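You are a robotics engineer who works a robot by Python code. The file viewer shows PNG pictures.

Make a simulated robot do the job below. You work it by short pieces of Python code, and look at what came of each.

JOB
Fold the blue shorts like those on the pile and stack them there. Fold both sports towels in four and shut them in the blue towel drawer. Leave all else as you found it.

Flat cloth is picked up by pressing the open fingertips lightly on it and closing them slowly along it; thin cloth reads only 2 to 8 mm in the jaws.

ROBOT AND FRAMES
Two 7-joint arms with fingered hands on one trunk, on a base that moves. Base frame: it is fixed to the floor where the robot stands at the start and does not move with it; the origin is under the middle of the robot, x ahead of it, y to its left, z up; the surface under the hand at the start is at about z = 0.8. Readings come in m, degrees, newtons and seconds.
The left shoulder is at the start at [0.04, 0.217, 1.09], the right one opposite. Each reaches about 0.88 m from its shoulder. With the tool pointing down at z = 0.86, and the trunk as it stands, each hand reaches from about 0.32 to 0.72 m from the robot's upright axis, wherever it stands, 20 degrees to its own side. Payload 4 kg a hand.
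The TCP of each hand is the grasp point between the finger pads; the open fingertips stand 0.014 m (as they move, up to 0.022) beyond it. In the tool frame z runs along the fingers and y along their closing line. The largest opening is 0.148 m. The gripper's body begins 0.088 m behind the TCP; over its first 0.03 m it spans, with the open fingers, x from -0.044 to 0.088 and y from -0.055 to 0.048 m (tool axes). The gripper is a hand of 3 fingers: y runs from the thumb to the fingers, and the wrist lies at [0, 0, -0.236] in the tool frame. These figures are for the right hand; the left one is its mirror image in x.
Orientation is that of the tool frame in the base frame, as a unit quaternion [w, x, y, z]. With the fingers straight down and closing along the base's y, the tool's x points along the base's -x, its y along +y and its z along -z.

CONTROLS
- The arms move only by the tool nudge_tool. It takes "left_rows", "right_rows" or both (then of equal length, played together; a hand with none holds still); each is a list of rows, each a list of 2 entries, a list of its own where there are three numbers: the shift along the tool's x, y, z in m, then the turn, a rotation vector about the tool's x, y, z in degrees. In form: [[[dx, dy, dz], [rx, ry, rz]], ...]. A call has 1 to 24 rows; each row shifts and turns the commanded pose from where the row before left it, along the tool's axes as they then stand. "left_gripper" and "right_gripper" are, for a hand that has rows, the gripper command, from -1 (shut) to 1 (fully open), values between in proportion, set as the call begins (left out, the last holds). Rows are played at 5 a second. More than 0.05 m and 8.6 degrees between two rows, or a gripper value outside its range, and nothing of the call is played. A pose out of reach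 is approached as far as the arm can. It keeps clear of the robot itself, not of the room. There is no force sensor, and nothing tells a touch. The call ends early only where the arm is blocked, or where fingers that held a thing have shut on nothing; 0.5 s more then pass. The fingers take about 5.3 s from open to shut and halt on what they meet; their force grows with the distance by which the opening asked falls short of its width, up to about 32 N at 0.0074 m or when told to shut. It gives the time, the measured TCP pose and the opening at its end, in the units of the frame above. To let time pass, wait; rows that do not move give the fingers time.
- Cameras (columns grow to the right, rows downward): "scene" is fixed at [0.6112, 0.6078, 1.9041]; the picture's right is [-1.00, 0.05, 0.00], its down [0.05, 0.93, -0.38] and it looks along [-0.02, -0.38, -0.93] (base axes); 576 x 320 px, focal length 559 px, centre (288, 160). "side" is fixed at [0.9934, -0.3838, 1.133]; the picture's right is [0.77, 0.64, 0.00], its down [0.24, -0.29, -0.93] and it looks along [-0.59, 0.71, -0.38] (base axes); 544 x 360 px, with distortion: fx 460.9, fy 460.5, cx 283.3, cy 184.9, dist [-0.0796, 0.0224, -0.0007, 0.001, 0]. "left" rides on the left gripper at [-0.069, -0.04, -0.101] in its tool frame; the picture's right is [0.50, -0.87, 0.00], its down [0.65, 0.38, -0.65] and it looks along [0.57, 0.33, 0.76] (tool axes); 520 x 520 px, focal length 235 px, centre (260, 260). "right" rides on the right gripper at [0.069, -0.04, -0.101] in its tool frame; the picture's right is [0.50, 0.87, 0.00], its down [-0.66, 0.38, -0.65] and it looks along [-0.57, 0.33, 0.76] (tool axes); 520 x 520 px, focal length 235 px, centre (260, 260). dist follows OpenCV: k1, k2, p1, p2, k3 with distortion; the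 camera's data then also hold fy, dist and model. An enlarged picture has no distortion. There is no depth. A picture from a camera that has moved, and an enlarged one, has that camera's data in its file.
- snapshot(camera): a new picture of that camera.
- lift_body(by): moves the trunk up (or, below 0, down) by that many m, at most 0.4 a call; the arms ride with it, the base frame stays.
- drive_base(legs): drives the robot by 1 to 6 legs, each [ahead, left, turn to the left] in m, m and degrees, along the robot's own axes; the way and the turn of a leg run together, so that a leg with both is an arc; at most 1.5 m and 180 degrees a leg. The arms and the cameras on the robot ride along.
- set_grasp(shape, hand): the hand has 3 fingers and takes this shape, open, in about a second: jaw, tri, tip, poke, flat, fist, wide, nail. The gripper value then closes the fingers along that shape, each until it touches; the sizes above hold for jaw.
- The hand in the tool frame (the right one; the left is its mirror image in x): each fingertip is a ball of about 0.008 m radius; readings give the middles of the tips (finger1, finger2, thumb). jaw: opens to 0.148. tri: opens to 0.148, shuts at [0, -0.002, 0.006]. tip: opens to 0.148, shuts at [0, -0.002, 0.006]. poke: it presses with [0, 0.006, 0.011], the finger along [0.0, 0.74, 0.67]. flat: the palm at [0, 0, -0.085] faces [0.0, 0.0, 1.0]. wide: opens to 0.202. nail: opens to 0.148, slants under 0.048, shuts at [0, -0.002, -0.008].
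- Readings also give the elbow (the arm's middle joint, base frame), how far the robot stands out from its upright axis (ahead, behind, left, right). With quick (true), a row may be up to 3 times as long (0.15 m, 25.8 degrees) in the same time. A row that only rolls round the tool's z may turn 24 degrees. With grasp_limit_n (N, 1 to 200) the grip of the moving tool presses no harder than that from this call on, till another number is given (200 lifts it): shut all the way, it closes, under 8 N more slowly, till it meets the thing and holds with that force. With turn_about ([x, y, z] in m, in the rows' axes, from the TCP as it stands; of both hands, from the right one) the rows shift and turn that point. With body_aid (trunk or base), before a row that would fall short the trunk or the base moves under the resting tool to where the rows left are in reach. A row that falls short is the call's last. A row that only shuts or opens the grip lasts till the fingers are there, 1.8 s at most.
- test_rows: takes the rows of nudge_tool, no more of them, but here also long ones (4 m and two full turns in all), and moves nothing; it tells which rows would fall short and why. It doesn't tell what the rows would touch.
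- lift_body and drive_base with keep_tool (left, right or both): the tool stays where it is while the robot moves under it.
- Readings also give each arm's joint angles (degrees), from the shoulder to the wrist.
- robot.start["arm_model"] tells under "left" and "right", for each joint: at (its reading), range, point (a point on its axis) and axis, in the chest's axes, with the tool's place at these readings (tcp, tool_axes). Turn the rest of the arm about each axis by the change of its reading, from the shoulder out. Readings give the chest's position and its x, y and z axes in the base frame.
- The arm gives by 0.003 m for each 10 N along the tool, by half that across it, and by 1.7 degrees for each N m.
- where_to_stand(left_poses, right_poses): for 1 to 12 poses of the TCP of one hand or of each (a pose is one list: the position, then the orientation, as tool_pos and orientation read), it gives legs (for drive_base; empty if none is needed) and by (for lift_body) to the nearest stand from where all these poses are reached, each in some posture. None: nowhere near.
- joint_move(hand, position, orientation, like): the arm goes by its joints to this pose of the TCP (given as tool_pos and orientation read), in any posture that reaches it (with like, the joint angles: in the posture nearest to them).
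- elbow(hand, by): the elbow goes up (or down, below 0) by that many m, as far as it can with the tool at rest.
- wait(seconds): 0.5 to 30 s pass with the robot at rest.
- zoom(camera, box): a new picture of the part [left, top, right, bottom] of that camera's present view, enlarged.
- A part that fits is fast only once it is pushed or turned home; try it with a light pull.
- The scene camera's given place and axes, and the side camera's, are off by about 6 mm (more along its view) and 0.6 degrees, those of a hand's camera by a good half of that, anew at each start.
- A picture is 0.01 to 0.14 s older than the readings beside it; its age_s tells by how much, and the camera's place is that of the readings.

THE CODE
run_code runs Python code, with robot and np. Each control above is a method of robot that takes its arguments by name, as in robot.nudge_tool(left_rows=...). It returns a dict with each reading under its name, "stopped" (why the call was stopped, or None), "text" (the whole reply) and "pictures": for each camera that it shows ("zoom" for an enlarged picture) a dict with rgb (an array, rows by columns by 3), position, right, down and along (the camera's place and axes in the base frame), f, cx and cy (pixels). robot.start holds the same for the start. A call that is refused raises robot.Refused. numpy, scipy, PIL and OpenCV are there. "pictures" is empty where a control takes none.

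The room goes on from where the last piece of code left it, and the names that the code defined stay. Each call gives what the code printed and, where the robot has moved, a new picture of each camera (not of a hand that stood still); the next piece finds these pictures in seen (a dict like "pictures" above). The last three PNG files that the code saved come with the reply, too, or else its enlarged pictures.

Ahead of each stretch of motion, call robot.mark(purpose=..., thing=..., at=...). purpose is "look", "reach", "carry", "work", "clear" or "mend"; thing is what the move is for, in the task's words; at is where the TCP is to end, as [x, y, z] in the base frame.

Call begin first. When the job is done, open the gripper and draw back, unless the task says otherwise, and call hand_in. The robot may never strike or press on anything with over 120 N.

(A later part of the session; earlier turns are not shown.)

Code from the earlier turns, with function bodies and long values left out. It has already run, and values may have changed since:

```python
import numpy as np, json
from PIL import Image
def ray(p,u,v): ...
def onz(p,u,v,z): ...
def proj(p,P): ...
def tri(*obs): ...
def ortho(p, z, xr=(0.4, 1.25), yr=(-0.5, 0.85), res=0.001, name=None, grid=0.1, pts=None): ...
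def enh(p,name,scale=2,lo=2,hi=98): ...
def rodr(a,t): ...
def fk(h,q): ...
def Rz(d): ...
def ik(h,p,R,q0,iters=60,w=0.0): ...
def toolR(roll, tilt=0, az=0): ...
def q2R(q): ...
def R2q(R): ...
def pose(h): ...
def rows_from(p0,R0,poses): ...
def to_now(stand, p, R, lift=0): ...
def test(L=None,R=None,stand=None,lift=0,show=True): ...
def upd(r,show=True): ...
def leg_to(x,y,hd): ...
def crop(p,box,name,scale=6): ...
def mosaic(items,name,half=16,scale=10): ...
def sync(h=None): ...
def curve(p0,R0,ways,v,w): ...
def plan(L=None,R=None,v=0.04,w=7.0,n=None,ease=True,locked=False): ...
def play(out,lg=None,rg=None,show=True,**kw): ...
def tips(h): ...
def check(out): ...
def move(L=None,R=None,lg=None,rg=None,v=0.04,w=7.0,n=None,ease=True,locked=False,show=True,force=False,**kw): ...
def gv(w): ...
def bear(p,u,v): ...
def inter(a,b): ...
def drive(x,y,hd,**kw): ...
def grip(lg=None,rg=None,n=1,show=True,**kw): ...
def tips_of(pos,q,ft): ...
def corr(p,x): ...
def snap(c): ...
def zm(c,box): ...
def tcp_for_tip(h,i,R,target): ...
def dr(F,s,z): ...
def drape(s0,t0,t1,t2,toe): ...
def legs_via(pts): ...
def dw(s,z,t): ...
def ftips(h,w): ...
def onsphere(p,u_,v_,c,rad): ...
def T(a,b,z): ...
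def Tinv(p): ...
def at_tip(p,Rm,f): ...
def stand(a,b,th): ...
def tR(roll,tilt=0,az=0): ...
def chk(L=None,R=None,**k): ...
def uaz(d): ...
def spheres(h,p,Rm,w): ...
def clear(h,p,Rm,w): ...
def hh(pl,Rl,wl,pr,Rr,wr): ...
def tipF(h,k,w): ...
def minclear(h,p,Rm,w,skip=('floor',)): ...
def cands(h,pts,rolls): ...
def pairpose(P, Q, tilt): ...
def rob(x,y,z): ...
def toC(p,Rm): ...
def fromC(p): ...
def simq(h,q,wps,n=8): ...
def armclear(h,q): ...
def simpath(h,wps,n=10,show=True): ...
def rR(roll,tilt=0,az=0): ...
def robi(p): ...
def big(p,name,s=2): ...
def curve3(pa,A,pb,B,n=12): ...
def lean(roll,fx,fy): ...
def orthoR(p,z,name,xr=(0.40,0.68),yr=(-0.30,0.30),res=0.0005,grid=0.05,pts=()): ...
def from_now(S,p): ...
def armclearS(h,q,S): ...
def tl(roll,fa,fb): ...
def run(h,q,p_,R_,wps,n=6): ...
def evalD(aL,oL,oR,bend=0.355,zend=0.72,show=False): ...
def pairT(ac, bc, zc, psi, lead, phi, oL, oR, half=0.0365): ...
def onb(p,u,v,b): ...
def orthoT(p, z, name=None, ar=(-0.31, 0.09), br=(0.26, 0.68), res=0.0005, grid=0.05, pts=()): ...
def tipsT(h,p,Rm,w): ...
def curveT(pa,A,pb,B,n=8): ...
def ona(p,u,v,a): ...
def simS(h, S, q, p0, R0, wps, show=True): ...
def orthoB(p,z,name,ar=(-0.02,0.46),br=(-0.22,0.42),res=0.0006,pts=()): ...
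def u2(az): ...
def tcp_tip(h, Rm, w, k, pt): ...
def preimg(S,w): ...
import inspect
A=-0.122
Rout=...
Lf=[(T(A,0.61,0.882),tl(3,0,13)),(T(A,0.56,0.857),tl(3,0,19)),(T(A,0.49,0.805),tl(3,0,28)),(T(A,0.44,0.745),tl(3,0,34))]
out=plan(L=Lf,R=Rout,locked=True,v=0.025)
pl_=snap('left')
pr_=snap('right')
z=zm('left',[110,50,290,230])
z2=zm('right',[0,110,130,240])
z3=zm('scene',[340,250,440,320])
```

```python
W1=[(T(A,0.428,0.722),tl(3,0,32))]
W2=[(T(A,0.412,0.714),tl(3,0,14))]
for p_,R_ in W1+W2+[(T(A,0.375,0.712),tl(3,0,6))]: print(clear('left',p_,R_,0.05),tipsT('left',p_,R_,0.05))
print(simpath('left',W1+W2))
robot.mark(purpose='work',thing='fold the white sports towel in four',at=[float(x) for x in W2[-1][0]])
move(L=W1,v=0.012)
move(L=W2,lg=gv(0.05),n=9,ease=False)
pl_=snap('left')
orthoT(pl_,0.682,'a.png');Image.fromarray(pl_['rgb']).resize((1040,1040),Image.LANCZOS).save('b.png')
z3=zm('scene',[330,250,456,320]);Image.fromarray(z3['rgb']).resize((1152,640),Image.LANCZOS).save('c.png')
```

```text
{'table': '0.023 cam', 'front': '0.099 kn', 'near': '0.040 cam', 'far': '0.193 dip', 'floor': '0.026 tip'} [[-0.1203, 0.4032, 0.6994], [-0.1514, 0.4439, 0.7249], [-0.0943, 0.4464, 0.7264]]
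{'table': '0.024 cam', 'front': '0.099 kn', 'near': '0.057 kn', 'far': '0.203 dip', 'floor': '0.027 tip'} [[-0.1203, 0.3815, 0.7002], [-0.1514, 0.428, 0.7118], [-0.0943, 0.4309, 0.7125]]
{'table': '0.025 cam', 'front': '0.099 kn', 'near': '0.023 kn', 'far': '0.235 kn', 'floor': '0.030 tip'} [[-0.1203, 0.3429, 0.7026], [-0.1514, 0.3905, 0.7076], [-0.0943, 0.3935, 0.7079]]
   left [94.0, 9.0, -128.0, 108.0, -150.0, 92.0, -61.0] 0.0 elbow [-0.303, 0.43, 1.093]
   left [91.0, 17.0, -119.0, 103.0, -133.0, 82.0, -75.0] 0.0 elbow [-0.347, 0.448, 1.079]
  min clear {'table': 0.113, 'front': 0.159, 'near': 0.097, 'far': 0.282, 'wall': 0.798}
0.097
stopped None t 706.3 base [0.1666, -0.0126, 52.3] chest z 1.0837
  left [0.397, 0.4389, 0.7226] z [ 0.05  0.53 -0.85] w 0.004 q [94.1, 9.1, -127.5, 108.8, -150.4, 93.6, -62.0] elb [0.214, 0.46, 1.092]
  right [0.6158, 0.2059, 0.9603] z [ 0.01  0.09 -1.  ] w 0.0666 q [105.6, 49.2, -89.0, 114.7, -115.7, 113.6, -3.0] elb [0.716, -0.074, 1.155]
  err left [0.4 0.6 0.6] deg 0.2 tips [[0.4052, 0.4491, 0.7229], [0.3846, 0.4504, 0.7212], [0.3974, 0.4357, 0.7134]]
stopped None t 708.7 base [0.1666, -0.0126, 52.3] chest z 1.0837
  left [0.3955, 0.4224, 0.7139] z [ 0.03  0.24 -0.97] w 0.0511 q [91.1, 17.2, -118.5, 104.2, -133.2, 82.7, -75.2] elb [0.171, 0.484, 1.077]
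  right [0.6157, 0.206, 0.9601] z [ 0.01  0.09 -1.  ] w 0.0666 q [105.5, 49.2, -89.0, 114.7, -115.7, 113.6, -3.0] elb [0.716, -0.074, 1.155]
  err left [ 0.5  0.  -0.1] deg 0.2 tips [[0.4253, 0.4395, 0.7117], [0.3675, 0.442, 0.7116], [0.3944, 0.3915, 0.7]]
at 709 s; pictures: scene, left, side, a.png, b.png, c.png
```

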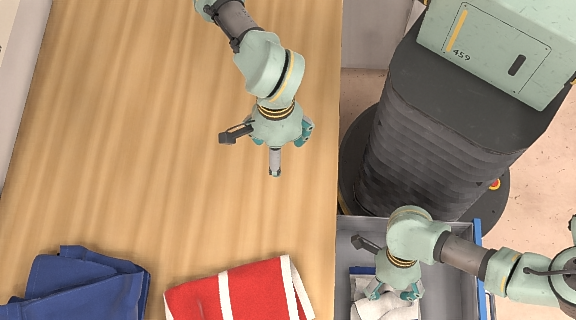

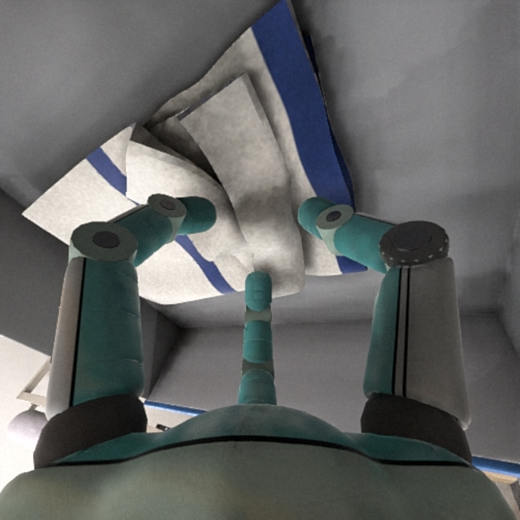

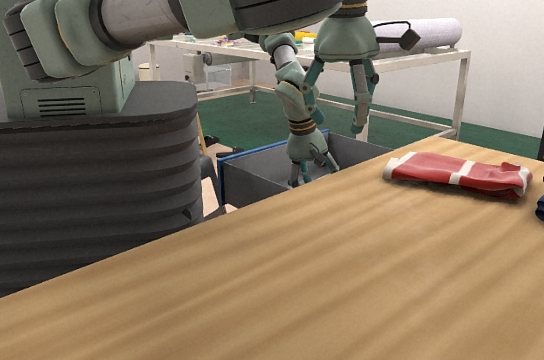

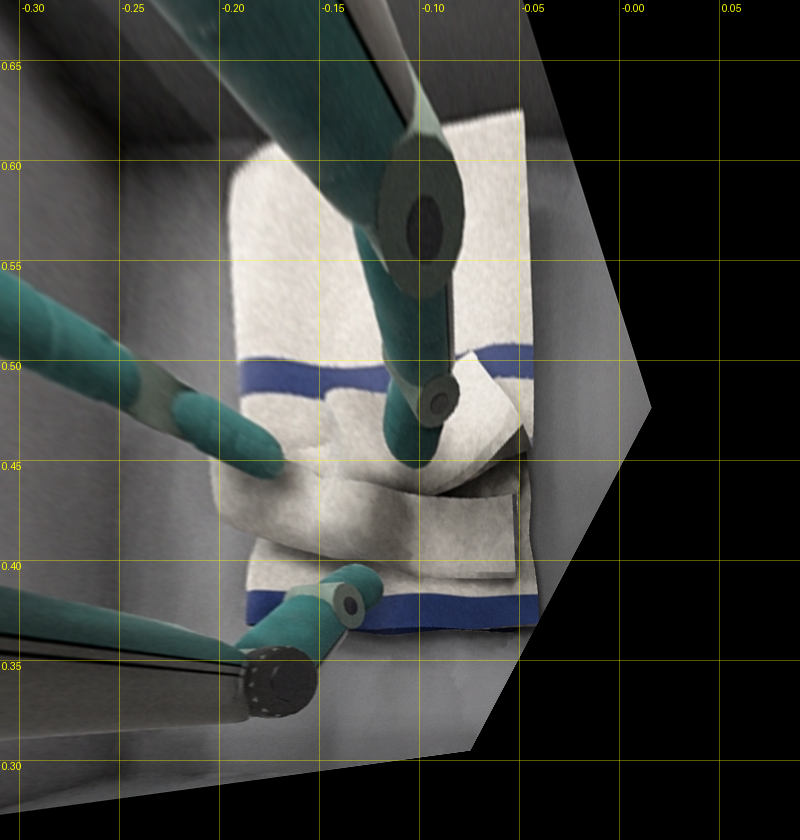

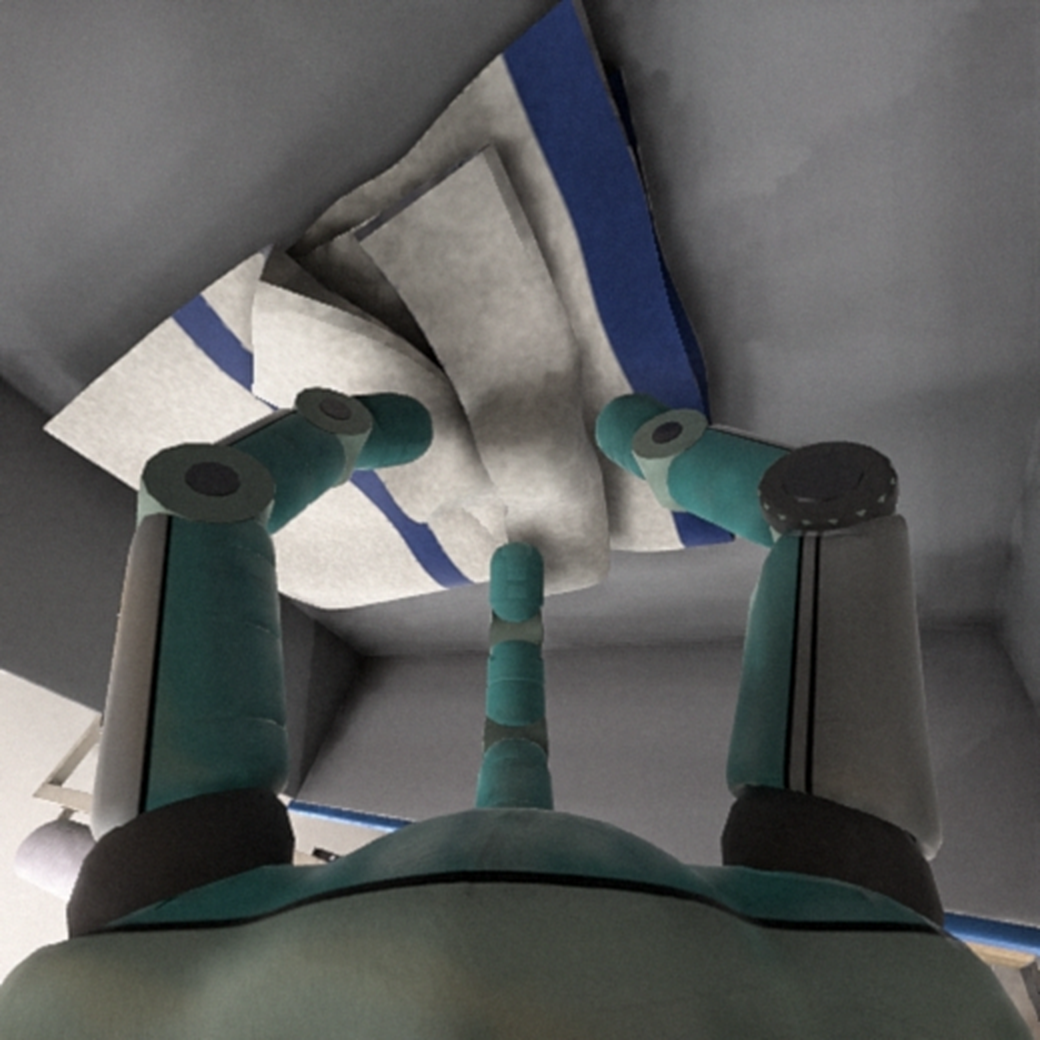

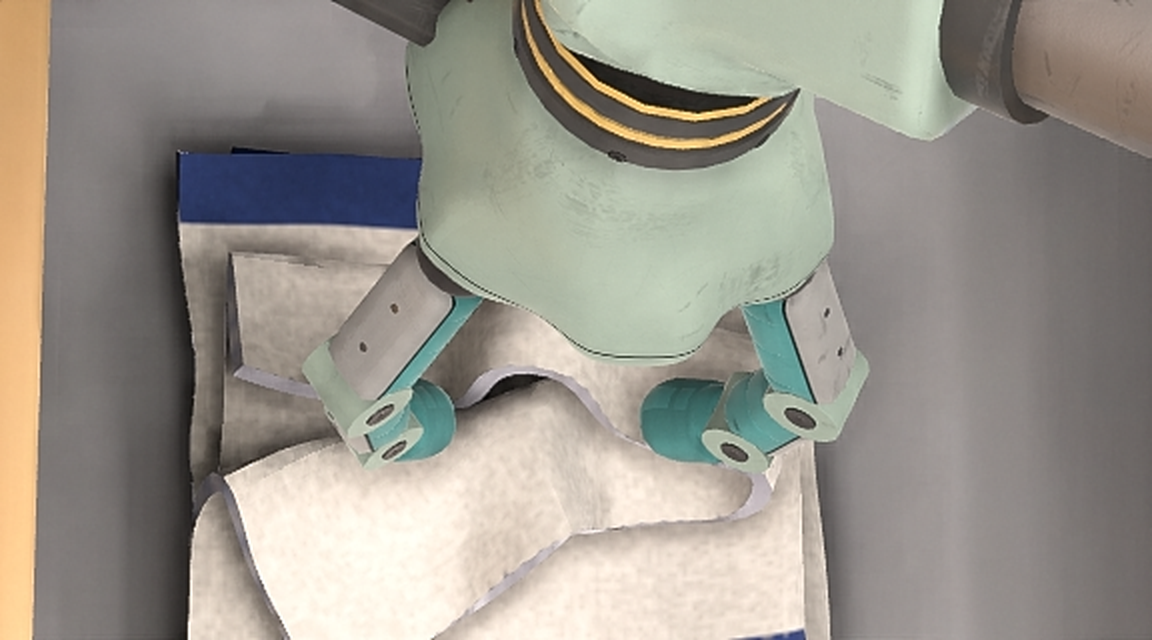

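```python
def fmid(h,Rm,w,pt):
    r_=w/2+0.008
    return T(*pt)-Rm@np.array([0,r_*0.5,0.006])
w=0.07;As=-0.119
def FW(b,z,t,roll=0): 
    Rm=tl(roll,0,t);return (fmid('left',Rm,w,(As,b,z)),Rm)
app=[FW(0.445,0.735,8,2),FW(0.495,0.732,-10,1),FW(0.517,0.708,-19),FW(0.517,0.690,-20)]
sw1=[FW(0.48,0.689,-22),FW(0.445,0.691,-24)]
sw2=[FW(0.42,0.697,-25),FW(0.39,0.702,-25),FW(0.368,0.70,-25)]
for p_,R_ in app+sw1+sw2: print(Tinv(p_).round(3),clear('left',p_,R_,w),tipsT('left',p_,R_,w))
print(simpath('left',app+sw1+sw2))
z3=zm('scene',[330,250,456,320])
k=z3['rgb'].shape[1]/1152
for nm,(u,v),(u2_,v2_) in (('inner corner',(237,372),(355,238)),('inner bight corner',(232,255),(492,145)),('outer bight',(215,478),(268,255)),('edge mid',(580,535),(425,520))):
    X,e=tri((z3,u*k,v*k),(pl_,u2_/2,v2_/2));print(nm,Tinv(X).round(3),np.round(e,4))
```

```text
[-0.118  0.423  0.738] {'table': '0.036 cam', 'front': '0.098 kn', 'near': '0.065 kn', 'far': '0.186 dip', 'floor': '0.053 tip'} [[-0.1167, 0.3812, 0.726], [-0.1562, 0.4437, 0.7348], [-0.0818, 0.4463, 0.7352]]
[-0.119  0.475  0.742] {'table': '0.048 cam', 'front': '0.099 kn', 'near': '0.129 dip', 'far': '0.124 palm', 'floor': '0.059 tip'} [[-0.1179, 0.4315, 0.7432], [-0.1562, 0.4944, 0.7321], [-0.0818, 0.4956, 0.7319]]
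[-0.119  0.499  0.721] {'table': '0.036 cam', 'front': '0.099 kn', 'near': '0.156 dip', 'far': '0.077 palm', 'floor': '0.035 tip'} [[-0.119, 0.456, 0.729], [-0.1562, 0.517, 0.708], [-0.0818, 0.517, 0.708]]
[-0.119  0.499  0.703] {'table': '0.026 cam', 'front': '0.099 kn', 'near': '0.157 dip', 'far': '0.068 palm', 'floor': '0.017 tip'} [[-0.119, 0.4564, 0.7121], [-0.1562, 0.517, 0.69], [-0.0818, 0.517, 0.69]]
[-0.119  0.462  0.703] {'table': '0.026 cam', 'front': '0.099 kn', 'near': '0.121 dip', 'far': '0.100 palm', 'floor': '0.016 tip'} [[-0.119, 0.4202, 0.7132], [-0.1562, 0.48, 0.689], [-0.0818, 0.48, 0.689]]
[-0.119  0.428  0.705] {'table': '0.027 cam', 'front': '0.099 kn', 'near': '0.088 dip', 'far': '0.130 palm', 'floor': '0.018 tip'} [[-0.119, 0.3861, 0.7172], [-0.1562, 0.445, 0.691], [-0.0818, 0.445, 0.691]]
[-0.119  0.403  0.712] {'table': '0.030 cam', 'front': '0.099 kn', 'near': '0.064 dip', 'far': '0.154 palm', 'floor': '0.024 tip'} [[-0.119, 0.3615, 0.7243], [-0.1562, 0.42, 0.697], [-0.0818, 0.42, 0.697]]
[-0.119  0.373  0.717] {'table': '0.033 cam', 'front': '0.099 kn', 'near': '0.034 dip', 'far': '0.182 wrist', 'floor': '0.029 tip'} [[-0.119, 0.3315, 0.7293], [-0.1562, 0.39, 0.702], [-0.0818, 0.39, 0.702]]
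[-0.119  0.351  0.715] {'table': '0.032 cam', 'front': '0.099 kn', 'near': '0.012 dip', 'far': '0.197 wrist', 'floor': '0.027 tip'} [[-0.119, 0.3095, 0.7273], [-0.1562, 0.368, 0.7], [-0.0818, 0.368, 0.7]]
   left [93.0, 20.0, -115.0, 99.0, -123.0, 81.0, -87.0] 0.0003 elbow [-0.364, 0.454, 1.088]
   left [89.0, 22.0, -110.0, 74.0, -99.0, 84.0, -123.0] 0.0002 elbow [-0.375, 0.457, 1.067]
   left [84.0, 17.0, -110.0, 53.0, -91.0, 93.0, -146.0] 0.0002 elbow [-0.348, 0.446, 1.037]
   left [82.0, 16.0, -110.0, 48.0, -90.0, 93.0, -149.0] 0.0002 elbow [-0.341, 0.44, 1.023]
   left [82.0, 18.0, -109.0, 59.0, -91.0, 90.0, -141.0] 0.0001 elbow [-0.357, 0.446, 1.024]
   left [82.0, 20.0, -108.0, 67.0, -91.0, 88.0, -134.0] 0.0002 elbow [-0.367, 0.45, 1.024]
   left [82.0, 21.0, -107.0, 73.0, -91.0, 87.0, -129.0] 0.0002 elbow [-0.374, 0.452, 1.026]
   left [82.0, 22.0, -106.0, 81.0, -92.0, 84.0, -121.0] 0.0002 elbow [-0.38, 0.454, 1.028]
   left [81.0, 22.0, -106.0, 85.0, -93.0, 82.0, -116.0] 0.0001 elbow [-0.381, 0.453, 1.025]
  min clear {'table': 0.109, 'front': 0.158, 'near': 0.135, 'far': 0.112, 'wall': 0.834}
0.109
inner corner [-0.052  0.42   0.702] [0.0002 0.0002]
inner bight corner [-0.052  0.39   0.685] [0.0001 0.0001]
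outer bight [-0.047  0.444  0.7  ] [0.0008 0.0008]
edge mid [-0.128  0.454  0.707] [0.0015 0.0015]
at 709 s; pictures: 1247_zoom.png
```

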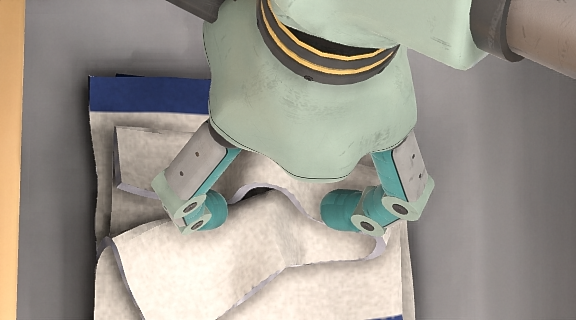

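```python
robot.mark(purpose='work',thing='smooth out the end of the white sports towel',at=[float(x) for x in sw2[-1][0]])
move(L=app,lg=gv(w),v=0.02)
pl_=snap('left');Image.fromarray(pl_['rgb']).resize((1040,1040),Image.LANCZOS).save('a.png')
move(L=sw1,v=0.010)
pl_=snap('left');Image.fromarray(pl_['rgb']).resize((1040,1040),Image.LANCZOS).save('b.png')
z3=zm('scene',[330,250,456,320]);Image.fromarray(z3['rgb']).resize((1152,640),Image.LANCZOS).save('c.png')
```

```text
stopped None t 710.6 base [0.1666, -0.0126, 52.3] chest z 1.0837
  left [0.4072, 0.5093, 0.7028] z [-0.04 -0.34 -0.94] w 0.0698 q [82.4, 16.1, -110.2, 50.1, -90.0, 92.3, -147.5] elb [0.176, 0.476, 1.027]
  right [0.6154, 0.2061, 0.9603] z [ 0.01  0.09 -1.  ] w 0.0666 q [105.6, 49.3, -89.0, 114.8, -115.7, 113.6, -3.0] elb [0.716, -0.074, 1.155]
  err left [ 0.3  0.9 -0.2] deg 0.2 tips [[0.4456, 0.5238, 0.6894], [0.3721, 0.5313, 0.6903], [0.403, 0.4675, 0.7117]]
stopped None t 712.8 base [0.1666, -0.0126, 52.3] chest z 1.0837
  left [0.4002, 0.4385, 0.7052] z [-0.04 -0.41 -0.91] w 0.0702 q [82.2, 20.3, -108.0, 68.4, -90.3, 87.4, -132.7] elb [0.151, 0.487, 1.027]
  right [0.6155, 0.2062, 0.9602] z [ 0.01  0.09 -1.  ] w 0.0666 q [105.6, 49.2, -89.0, 114.8, -115.7, 113.6, -3.0] elb [0.716, -0.074, 1.155]
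  err left [ 0.6  0.7 -0. ] deg 0.2 tips [[0.4385, 0.4521, 0.6905], [0.3654, 0.4593, 0.691], [0.3961, 0.3974, 0.7169]]
at 713 s; pictures: scene, left, side, a.png, b.png, c.png
```

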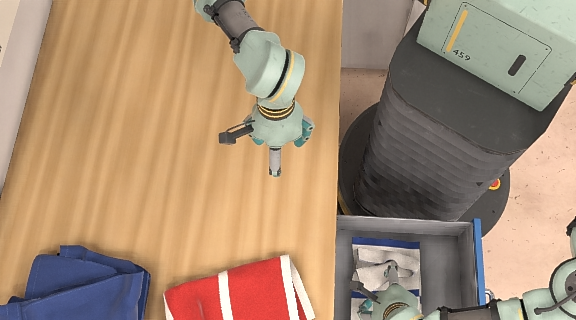

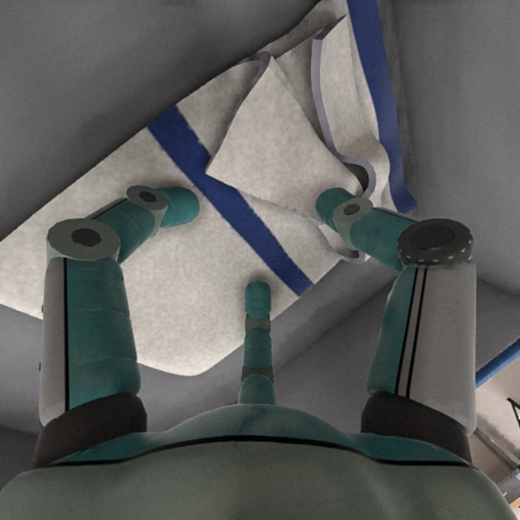

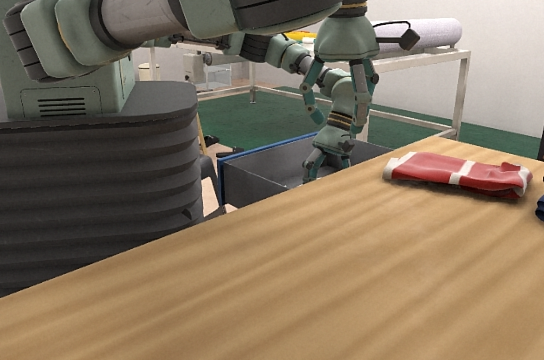

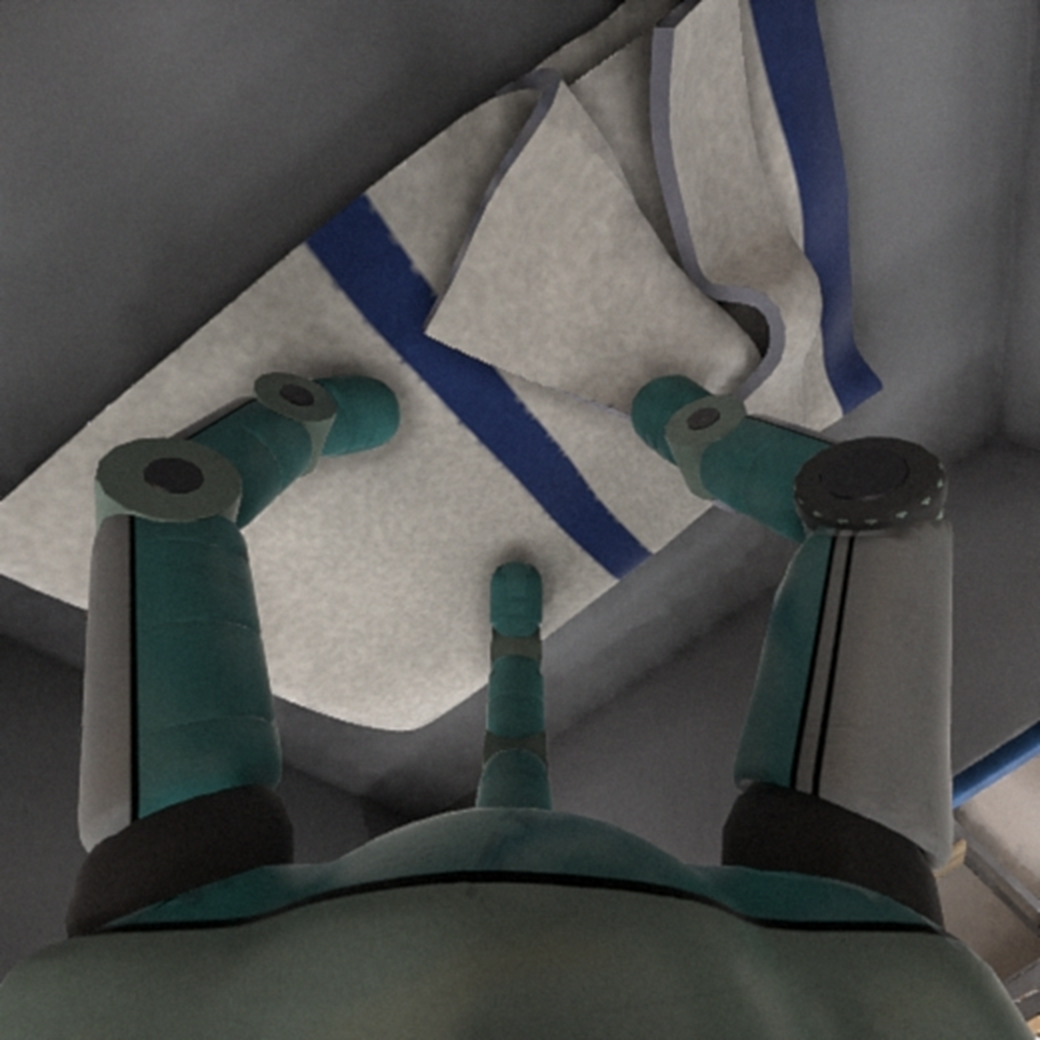

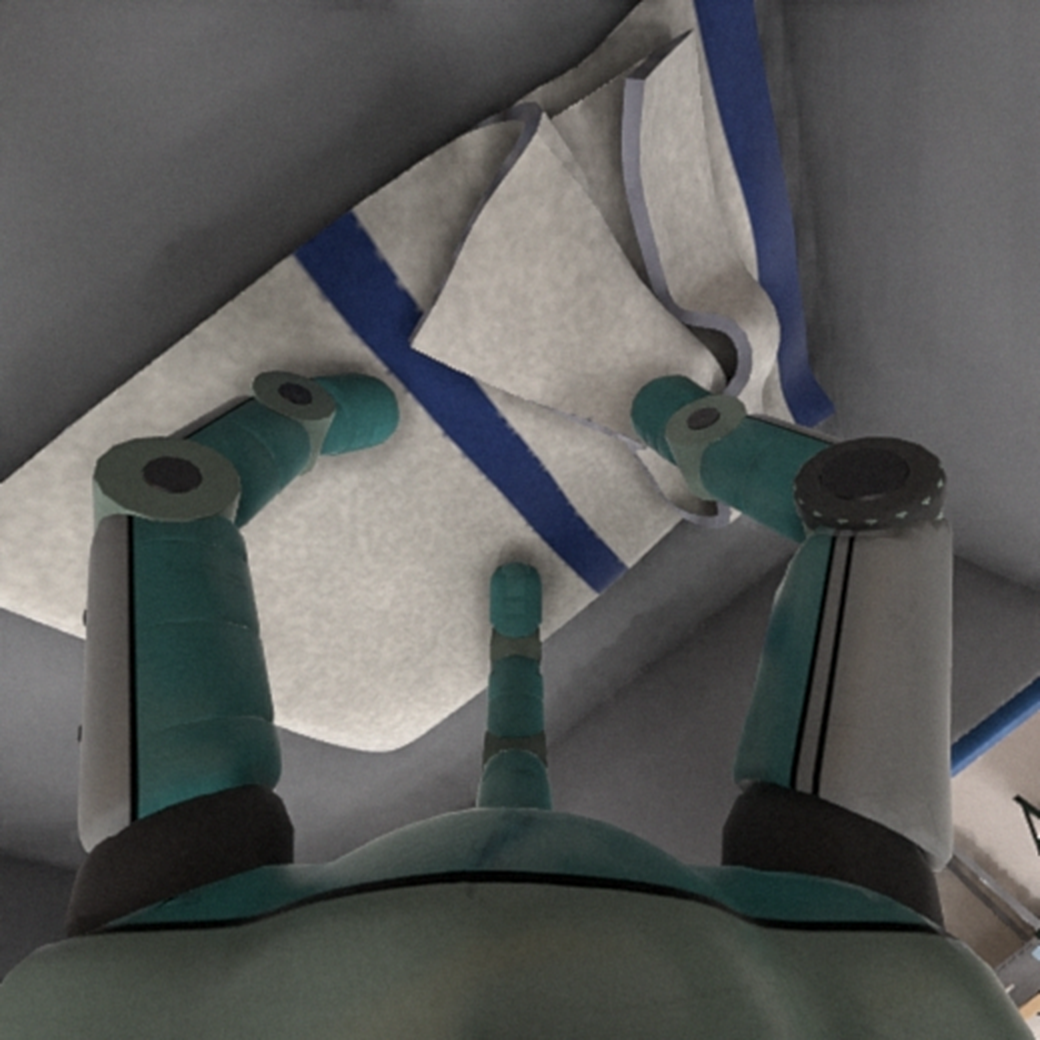

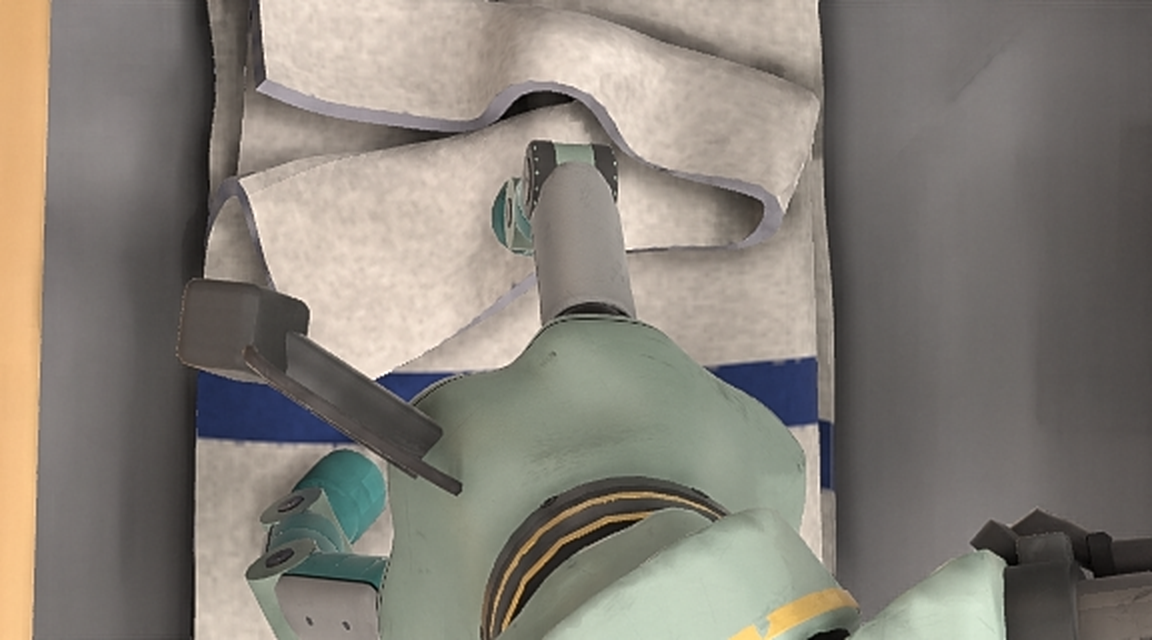

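```python
k=z3['rgb'].shape[1]/1152
for nm,(u,v),(u2_,v2_) in (('stripe -a',(815,359),(626,569)),('stripe +a low',(197,437),(297,257)),('inner corner',(260,88),(628,78)),('outer bight',(232,182),(537,107))):
    X,e=tri((z3,u*k,v*k),(pl_,u2_/2,v2_/2));print(nm,Tinv(X).round(4),np.round(e,4))
orthoT(pl_,0.686,'a.png')
z4=zm('left',[150,100,330,280]);Image.fromarray(z4['rgb']).resize((1040,1040),Image.LANCZOS).save('b.png')
z5=zm('scene',[330,215,456,285]);Image.fromarray(z5['rgb']).resize((1152,640),Image.LANCZOS).save('c.png')
```

```text
stripe -a [-0.1881  0.4087  0.685 ] [0.0024 0.0024]
stripe +a low [-0.0448  0.4354  0.696 ] [0.0014 0.0014]
inner corner [-0.0572  0.3509  0.6881] [0.0005 0.0005]
outer bight [-0.051   0.374   0.6887] [0.0005 0.0005]
at 713 s; pictures: a.png, b.png, c.png
```

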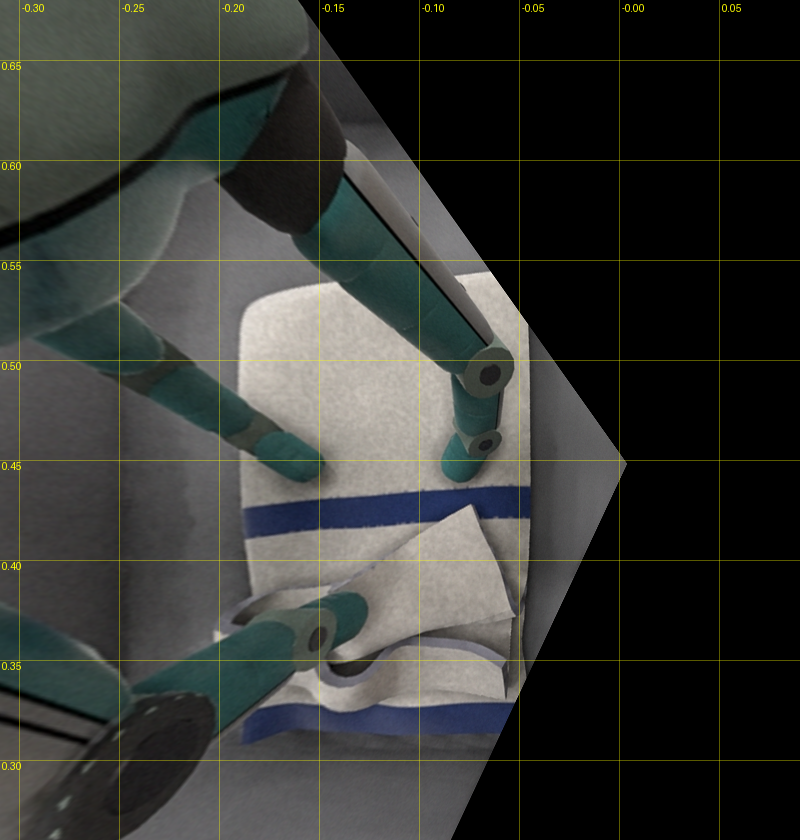

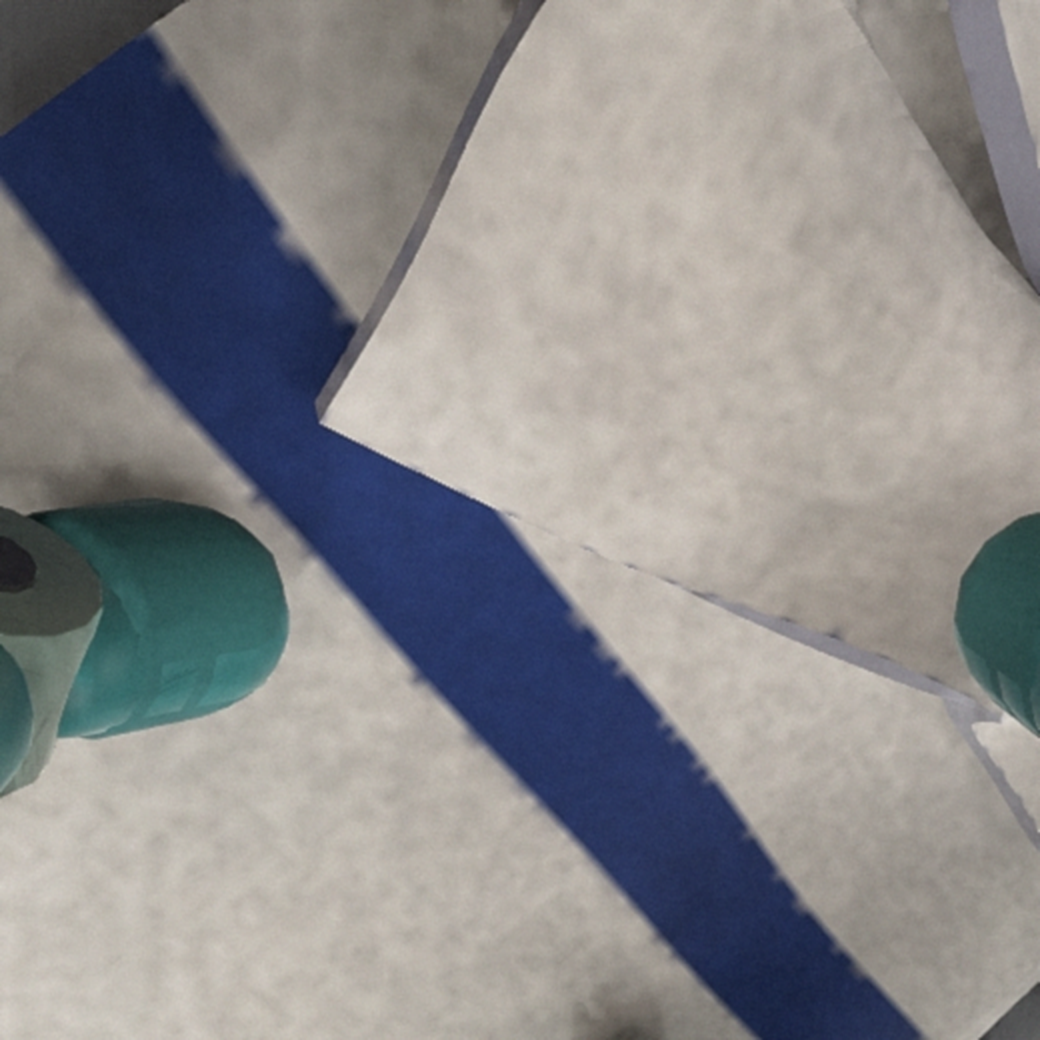

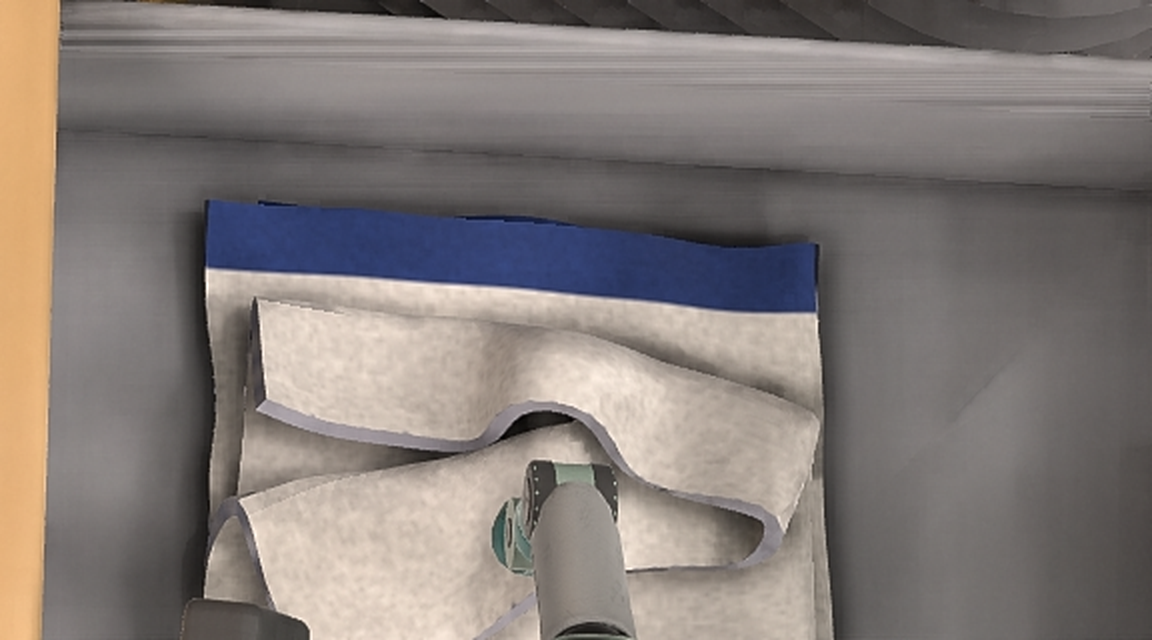

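```python
robot.mark(purpose='mend',thing='white sports towel',at=[float(x) for x in FW(0.505,0.691,-21)[0]])
move(L=[FW(0.505,0.691,-21)],v=0.014)
z5=zm('scene',[330,230,456,300]);a0=orthoT(z5,0.672,None,ar=(-0.22,-0.02),br=(0.30,0.44),res=0.0003)
As=-0.132
robot.mark(purpose='work',thing='smooth out the end of the white sports towel',at=[float(x) for x in FW(0.368,0.70,-25)[0]])
As=-0.123;p1=FW(0.503,0.698,-21)
As=-0.132
move(L=[p1,FW(0.495,0.696,-22),FW(0.468,0.6955,-23)],v=0.008)
z5=zm('scene',[330,230,456,300]);a1=orthoT(z5,0.672,None,ar=(-0.22,-0.02),br=(0.30,0.44),res=0.0003)
Image.fromarray(np.vstack([np.array(a0),np.array(a1)])).save('a.png')
pl_=snap('left');Image.fromarray(pl_['rgb']).resize((1040,1040),Image.LANCZOS).save('b.png')
```

```text
stopped None t 714.8 base [0.1666, -0.0126, 52.3] chest z 1.0837
  left [0.4066, 0.4976, 0.704] z [-0.04 -0.36 -0.93] w 0.0702 q [82.5, 16.9, -109.8, 53.2, -89.9, 91.9, -145.2] elb [0.172, 0.479, 1.028]
  right [0.6155, 0.2062, 0.9602] z [ 0.01  0.09 -1.  ] w 0.0666 q [105.6, 49.2, -89.0, 114.8, -115.7, 113.6, -3.0] elb [0.716, -0.074, 1.155]
  err left [ 0.9  0.9 -0.3] deg 0.2 tips [[0.4458, 0.5122, 0.6902], [0.3723, 0.5178, 0.6909], [0.4024, 0.4559, 0.7135]]
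stopped None t 716.7 base [0.1666, -0.0126, 52.3] chest z 1.0837
  left [0.3887, 0.4616, 0.7096] z [-0.04 -0.39 -0.92] w 0.0702 q [83.0, 22.3, -108.4, 67.4, -90.4, 88.1, -135.7] elb [0.14, 0.492, 1.033]
  right [0.6154, 0.2063, 0.9602] z [ 0.01  0.09 -1.  ] w 0.0666 q [105.6, 49.2, -89.0, 114.8, -115.7, 113.6, -3.0] elb [0.716, -0.074, 1.155]
  err left [-0.3 -0.1  0.2] deg 0.3 tips [[0.4279, 0.4757, 0.6953], [0.3547, 0.4836, 0.6953], [0.3846, 0.4203, 0.7206]]
at 717 s; pictures: scene, left, side, a.png, b.png
```

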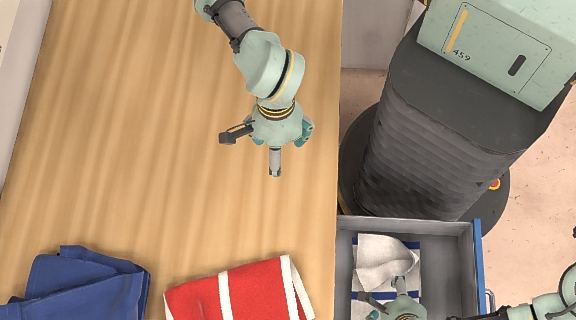

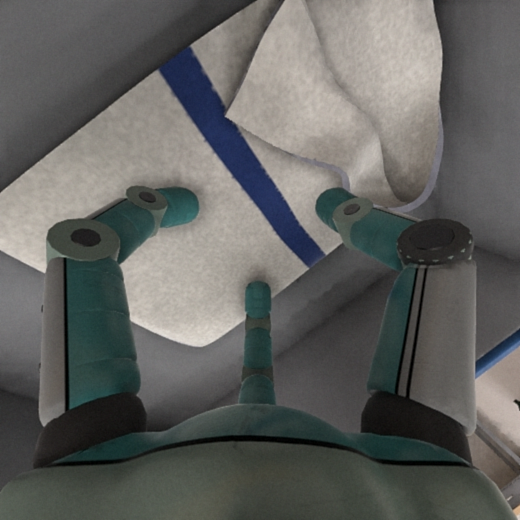

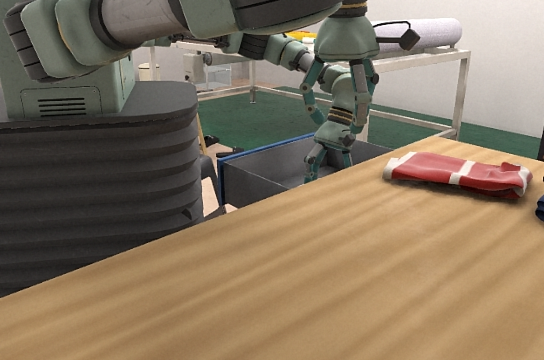

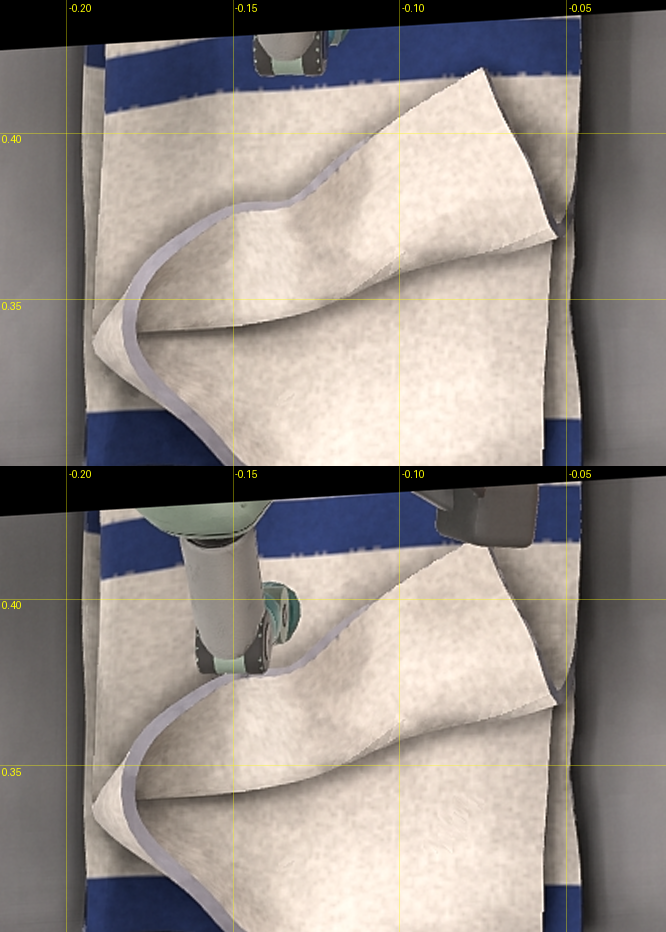

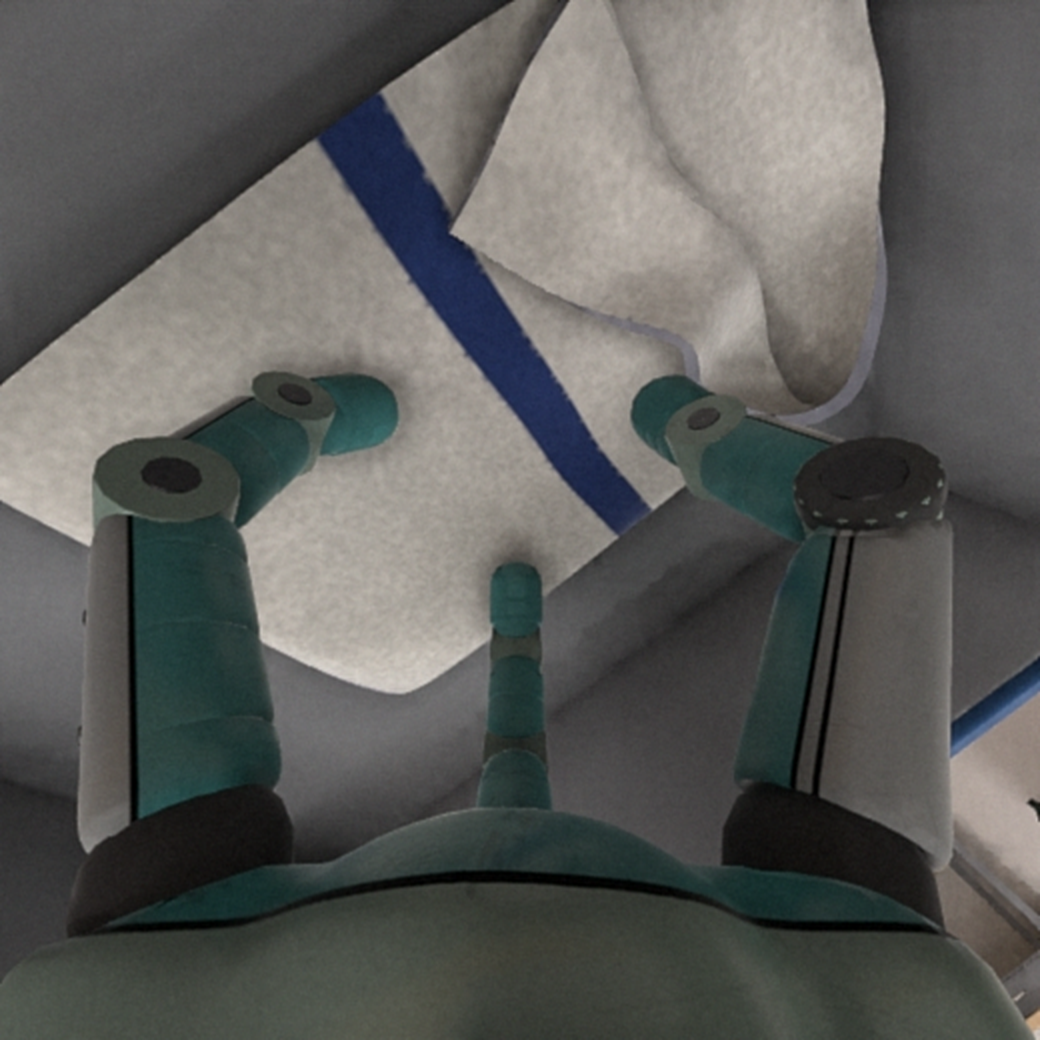

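```python
z5=zm('scene',[330,215,456,285]);Image.fromarray(z5['rgb']).resize((1152,640),Image.LANCZOS).save('c.png')
As=-0.130
robot.mark(purpose='mend',thing='white sports towel',at=[float(x) for x in FW(0.525,0.688,-18)[0]])
print(simpath('left',[FW(0.466,0.688,-22),FW(0.525,0.688,-18)]))
move(L=[FW(0.466,0.688,-22)],n=2,ease=False,show=False)
move(L=[FW(0.525,0.688,-18)],v=0.012)
z5=zm('scene',[330,230,456,300]);Image.fromarray(z5['rgb']).resize((1152,640),Image.LANCZOS).save('a.png')
pl_=snap('left');orthoT(pl_,0.683,'b.png')
```

```text
left [82.0, 21.0, -109.0, 66.0, -91.0, 87.0, -136.0] 0.0001 elbow [-0.374, 0.452, 1.027]
   left [82.0, 18.0, -110.0, 52.0, -91.0, 90.0, -146.0] 0.0001 elbow [-0.353, 0.446, 1.027]
  min clear {'table': 0.117, 'front': 0.152, 'near': 0.238, 'far': 0.112, 'wall': 0.837}
0.112
stopped None t 719.1 base [0.1666, -0.0126, 52.3] chest z 1.0837
  left [0.3967, 0.5172, 0.7006] z [-0.03 -0.31 -0.95] w 0.0695 q [82.8, 18.6, -110.2, 54.1, -91.5, 89.7, -144.6] elb [0.162, 0.483, 1.03]
  right [0.6154, 0.2062, 0.9603] z [ 0.01  0.09 -1.  ] w 0.0666 q [105.6, 49.2, -89.0, 114.8, -115.7, 113.6, -3.0] elb [0.716, -0.074, 1.155]
  err left [-0.   0.1  0.2] deg 0.1 tips [[0.4361, 0.5315, 0.6887], [0.362, 0.5389, 0.6887], [0.3925, 0.4751, 0.7079]]
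at 719 s; pictures: scene, left, side, c.png, a.png, b.png
```

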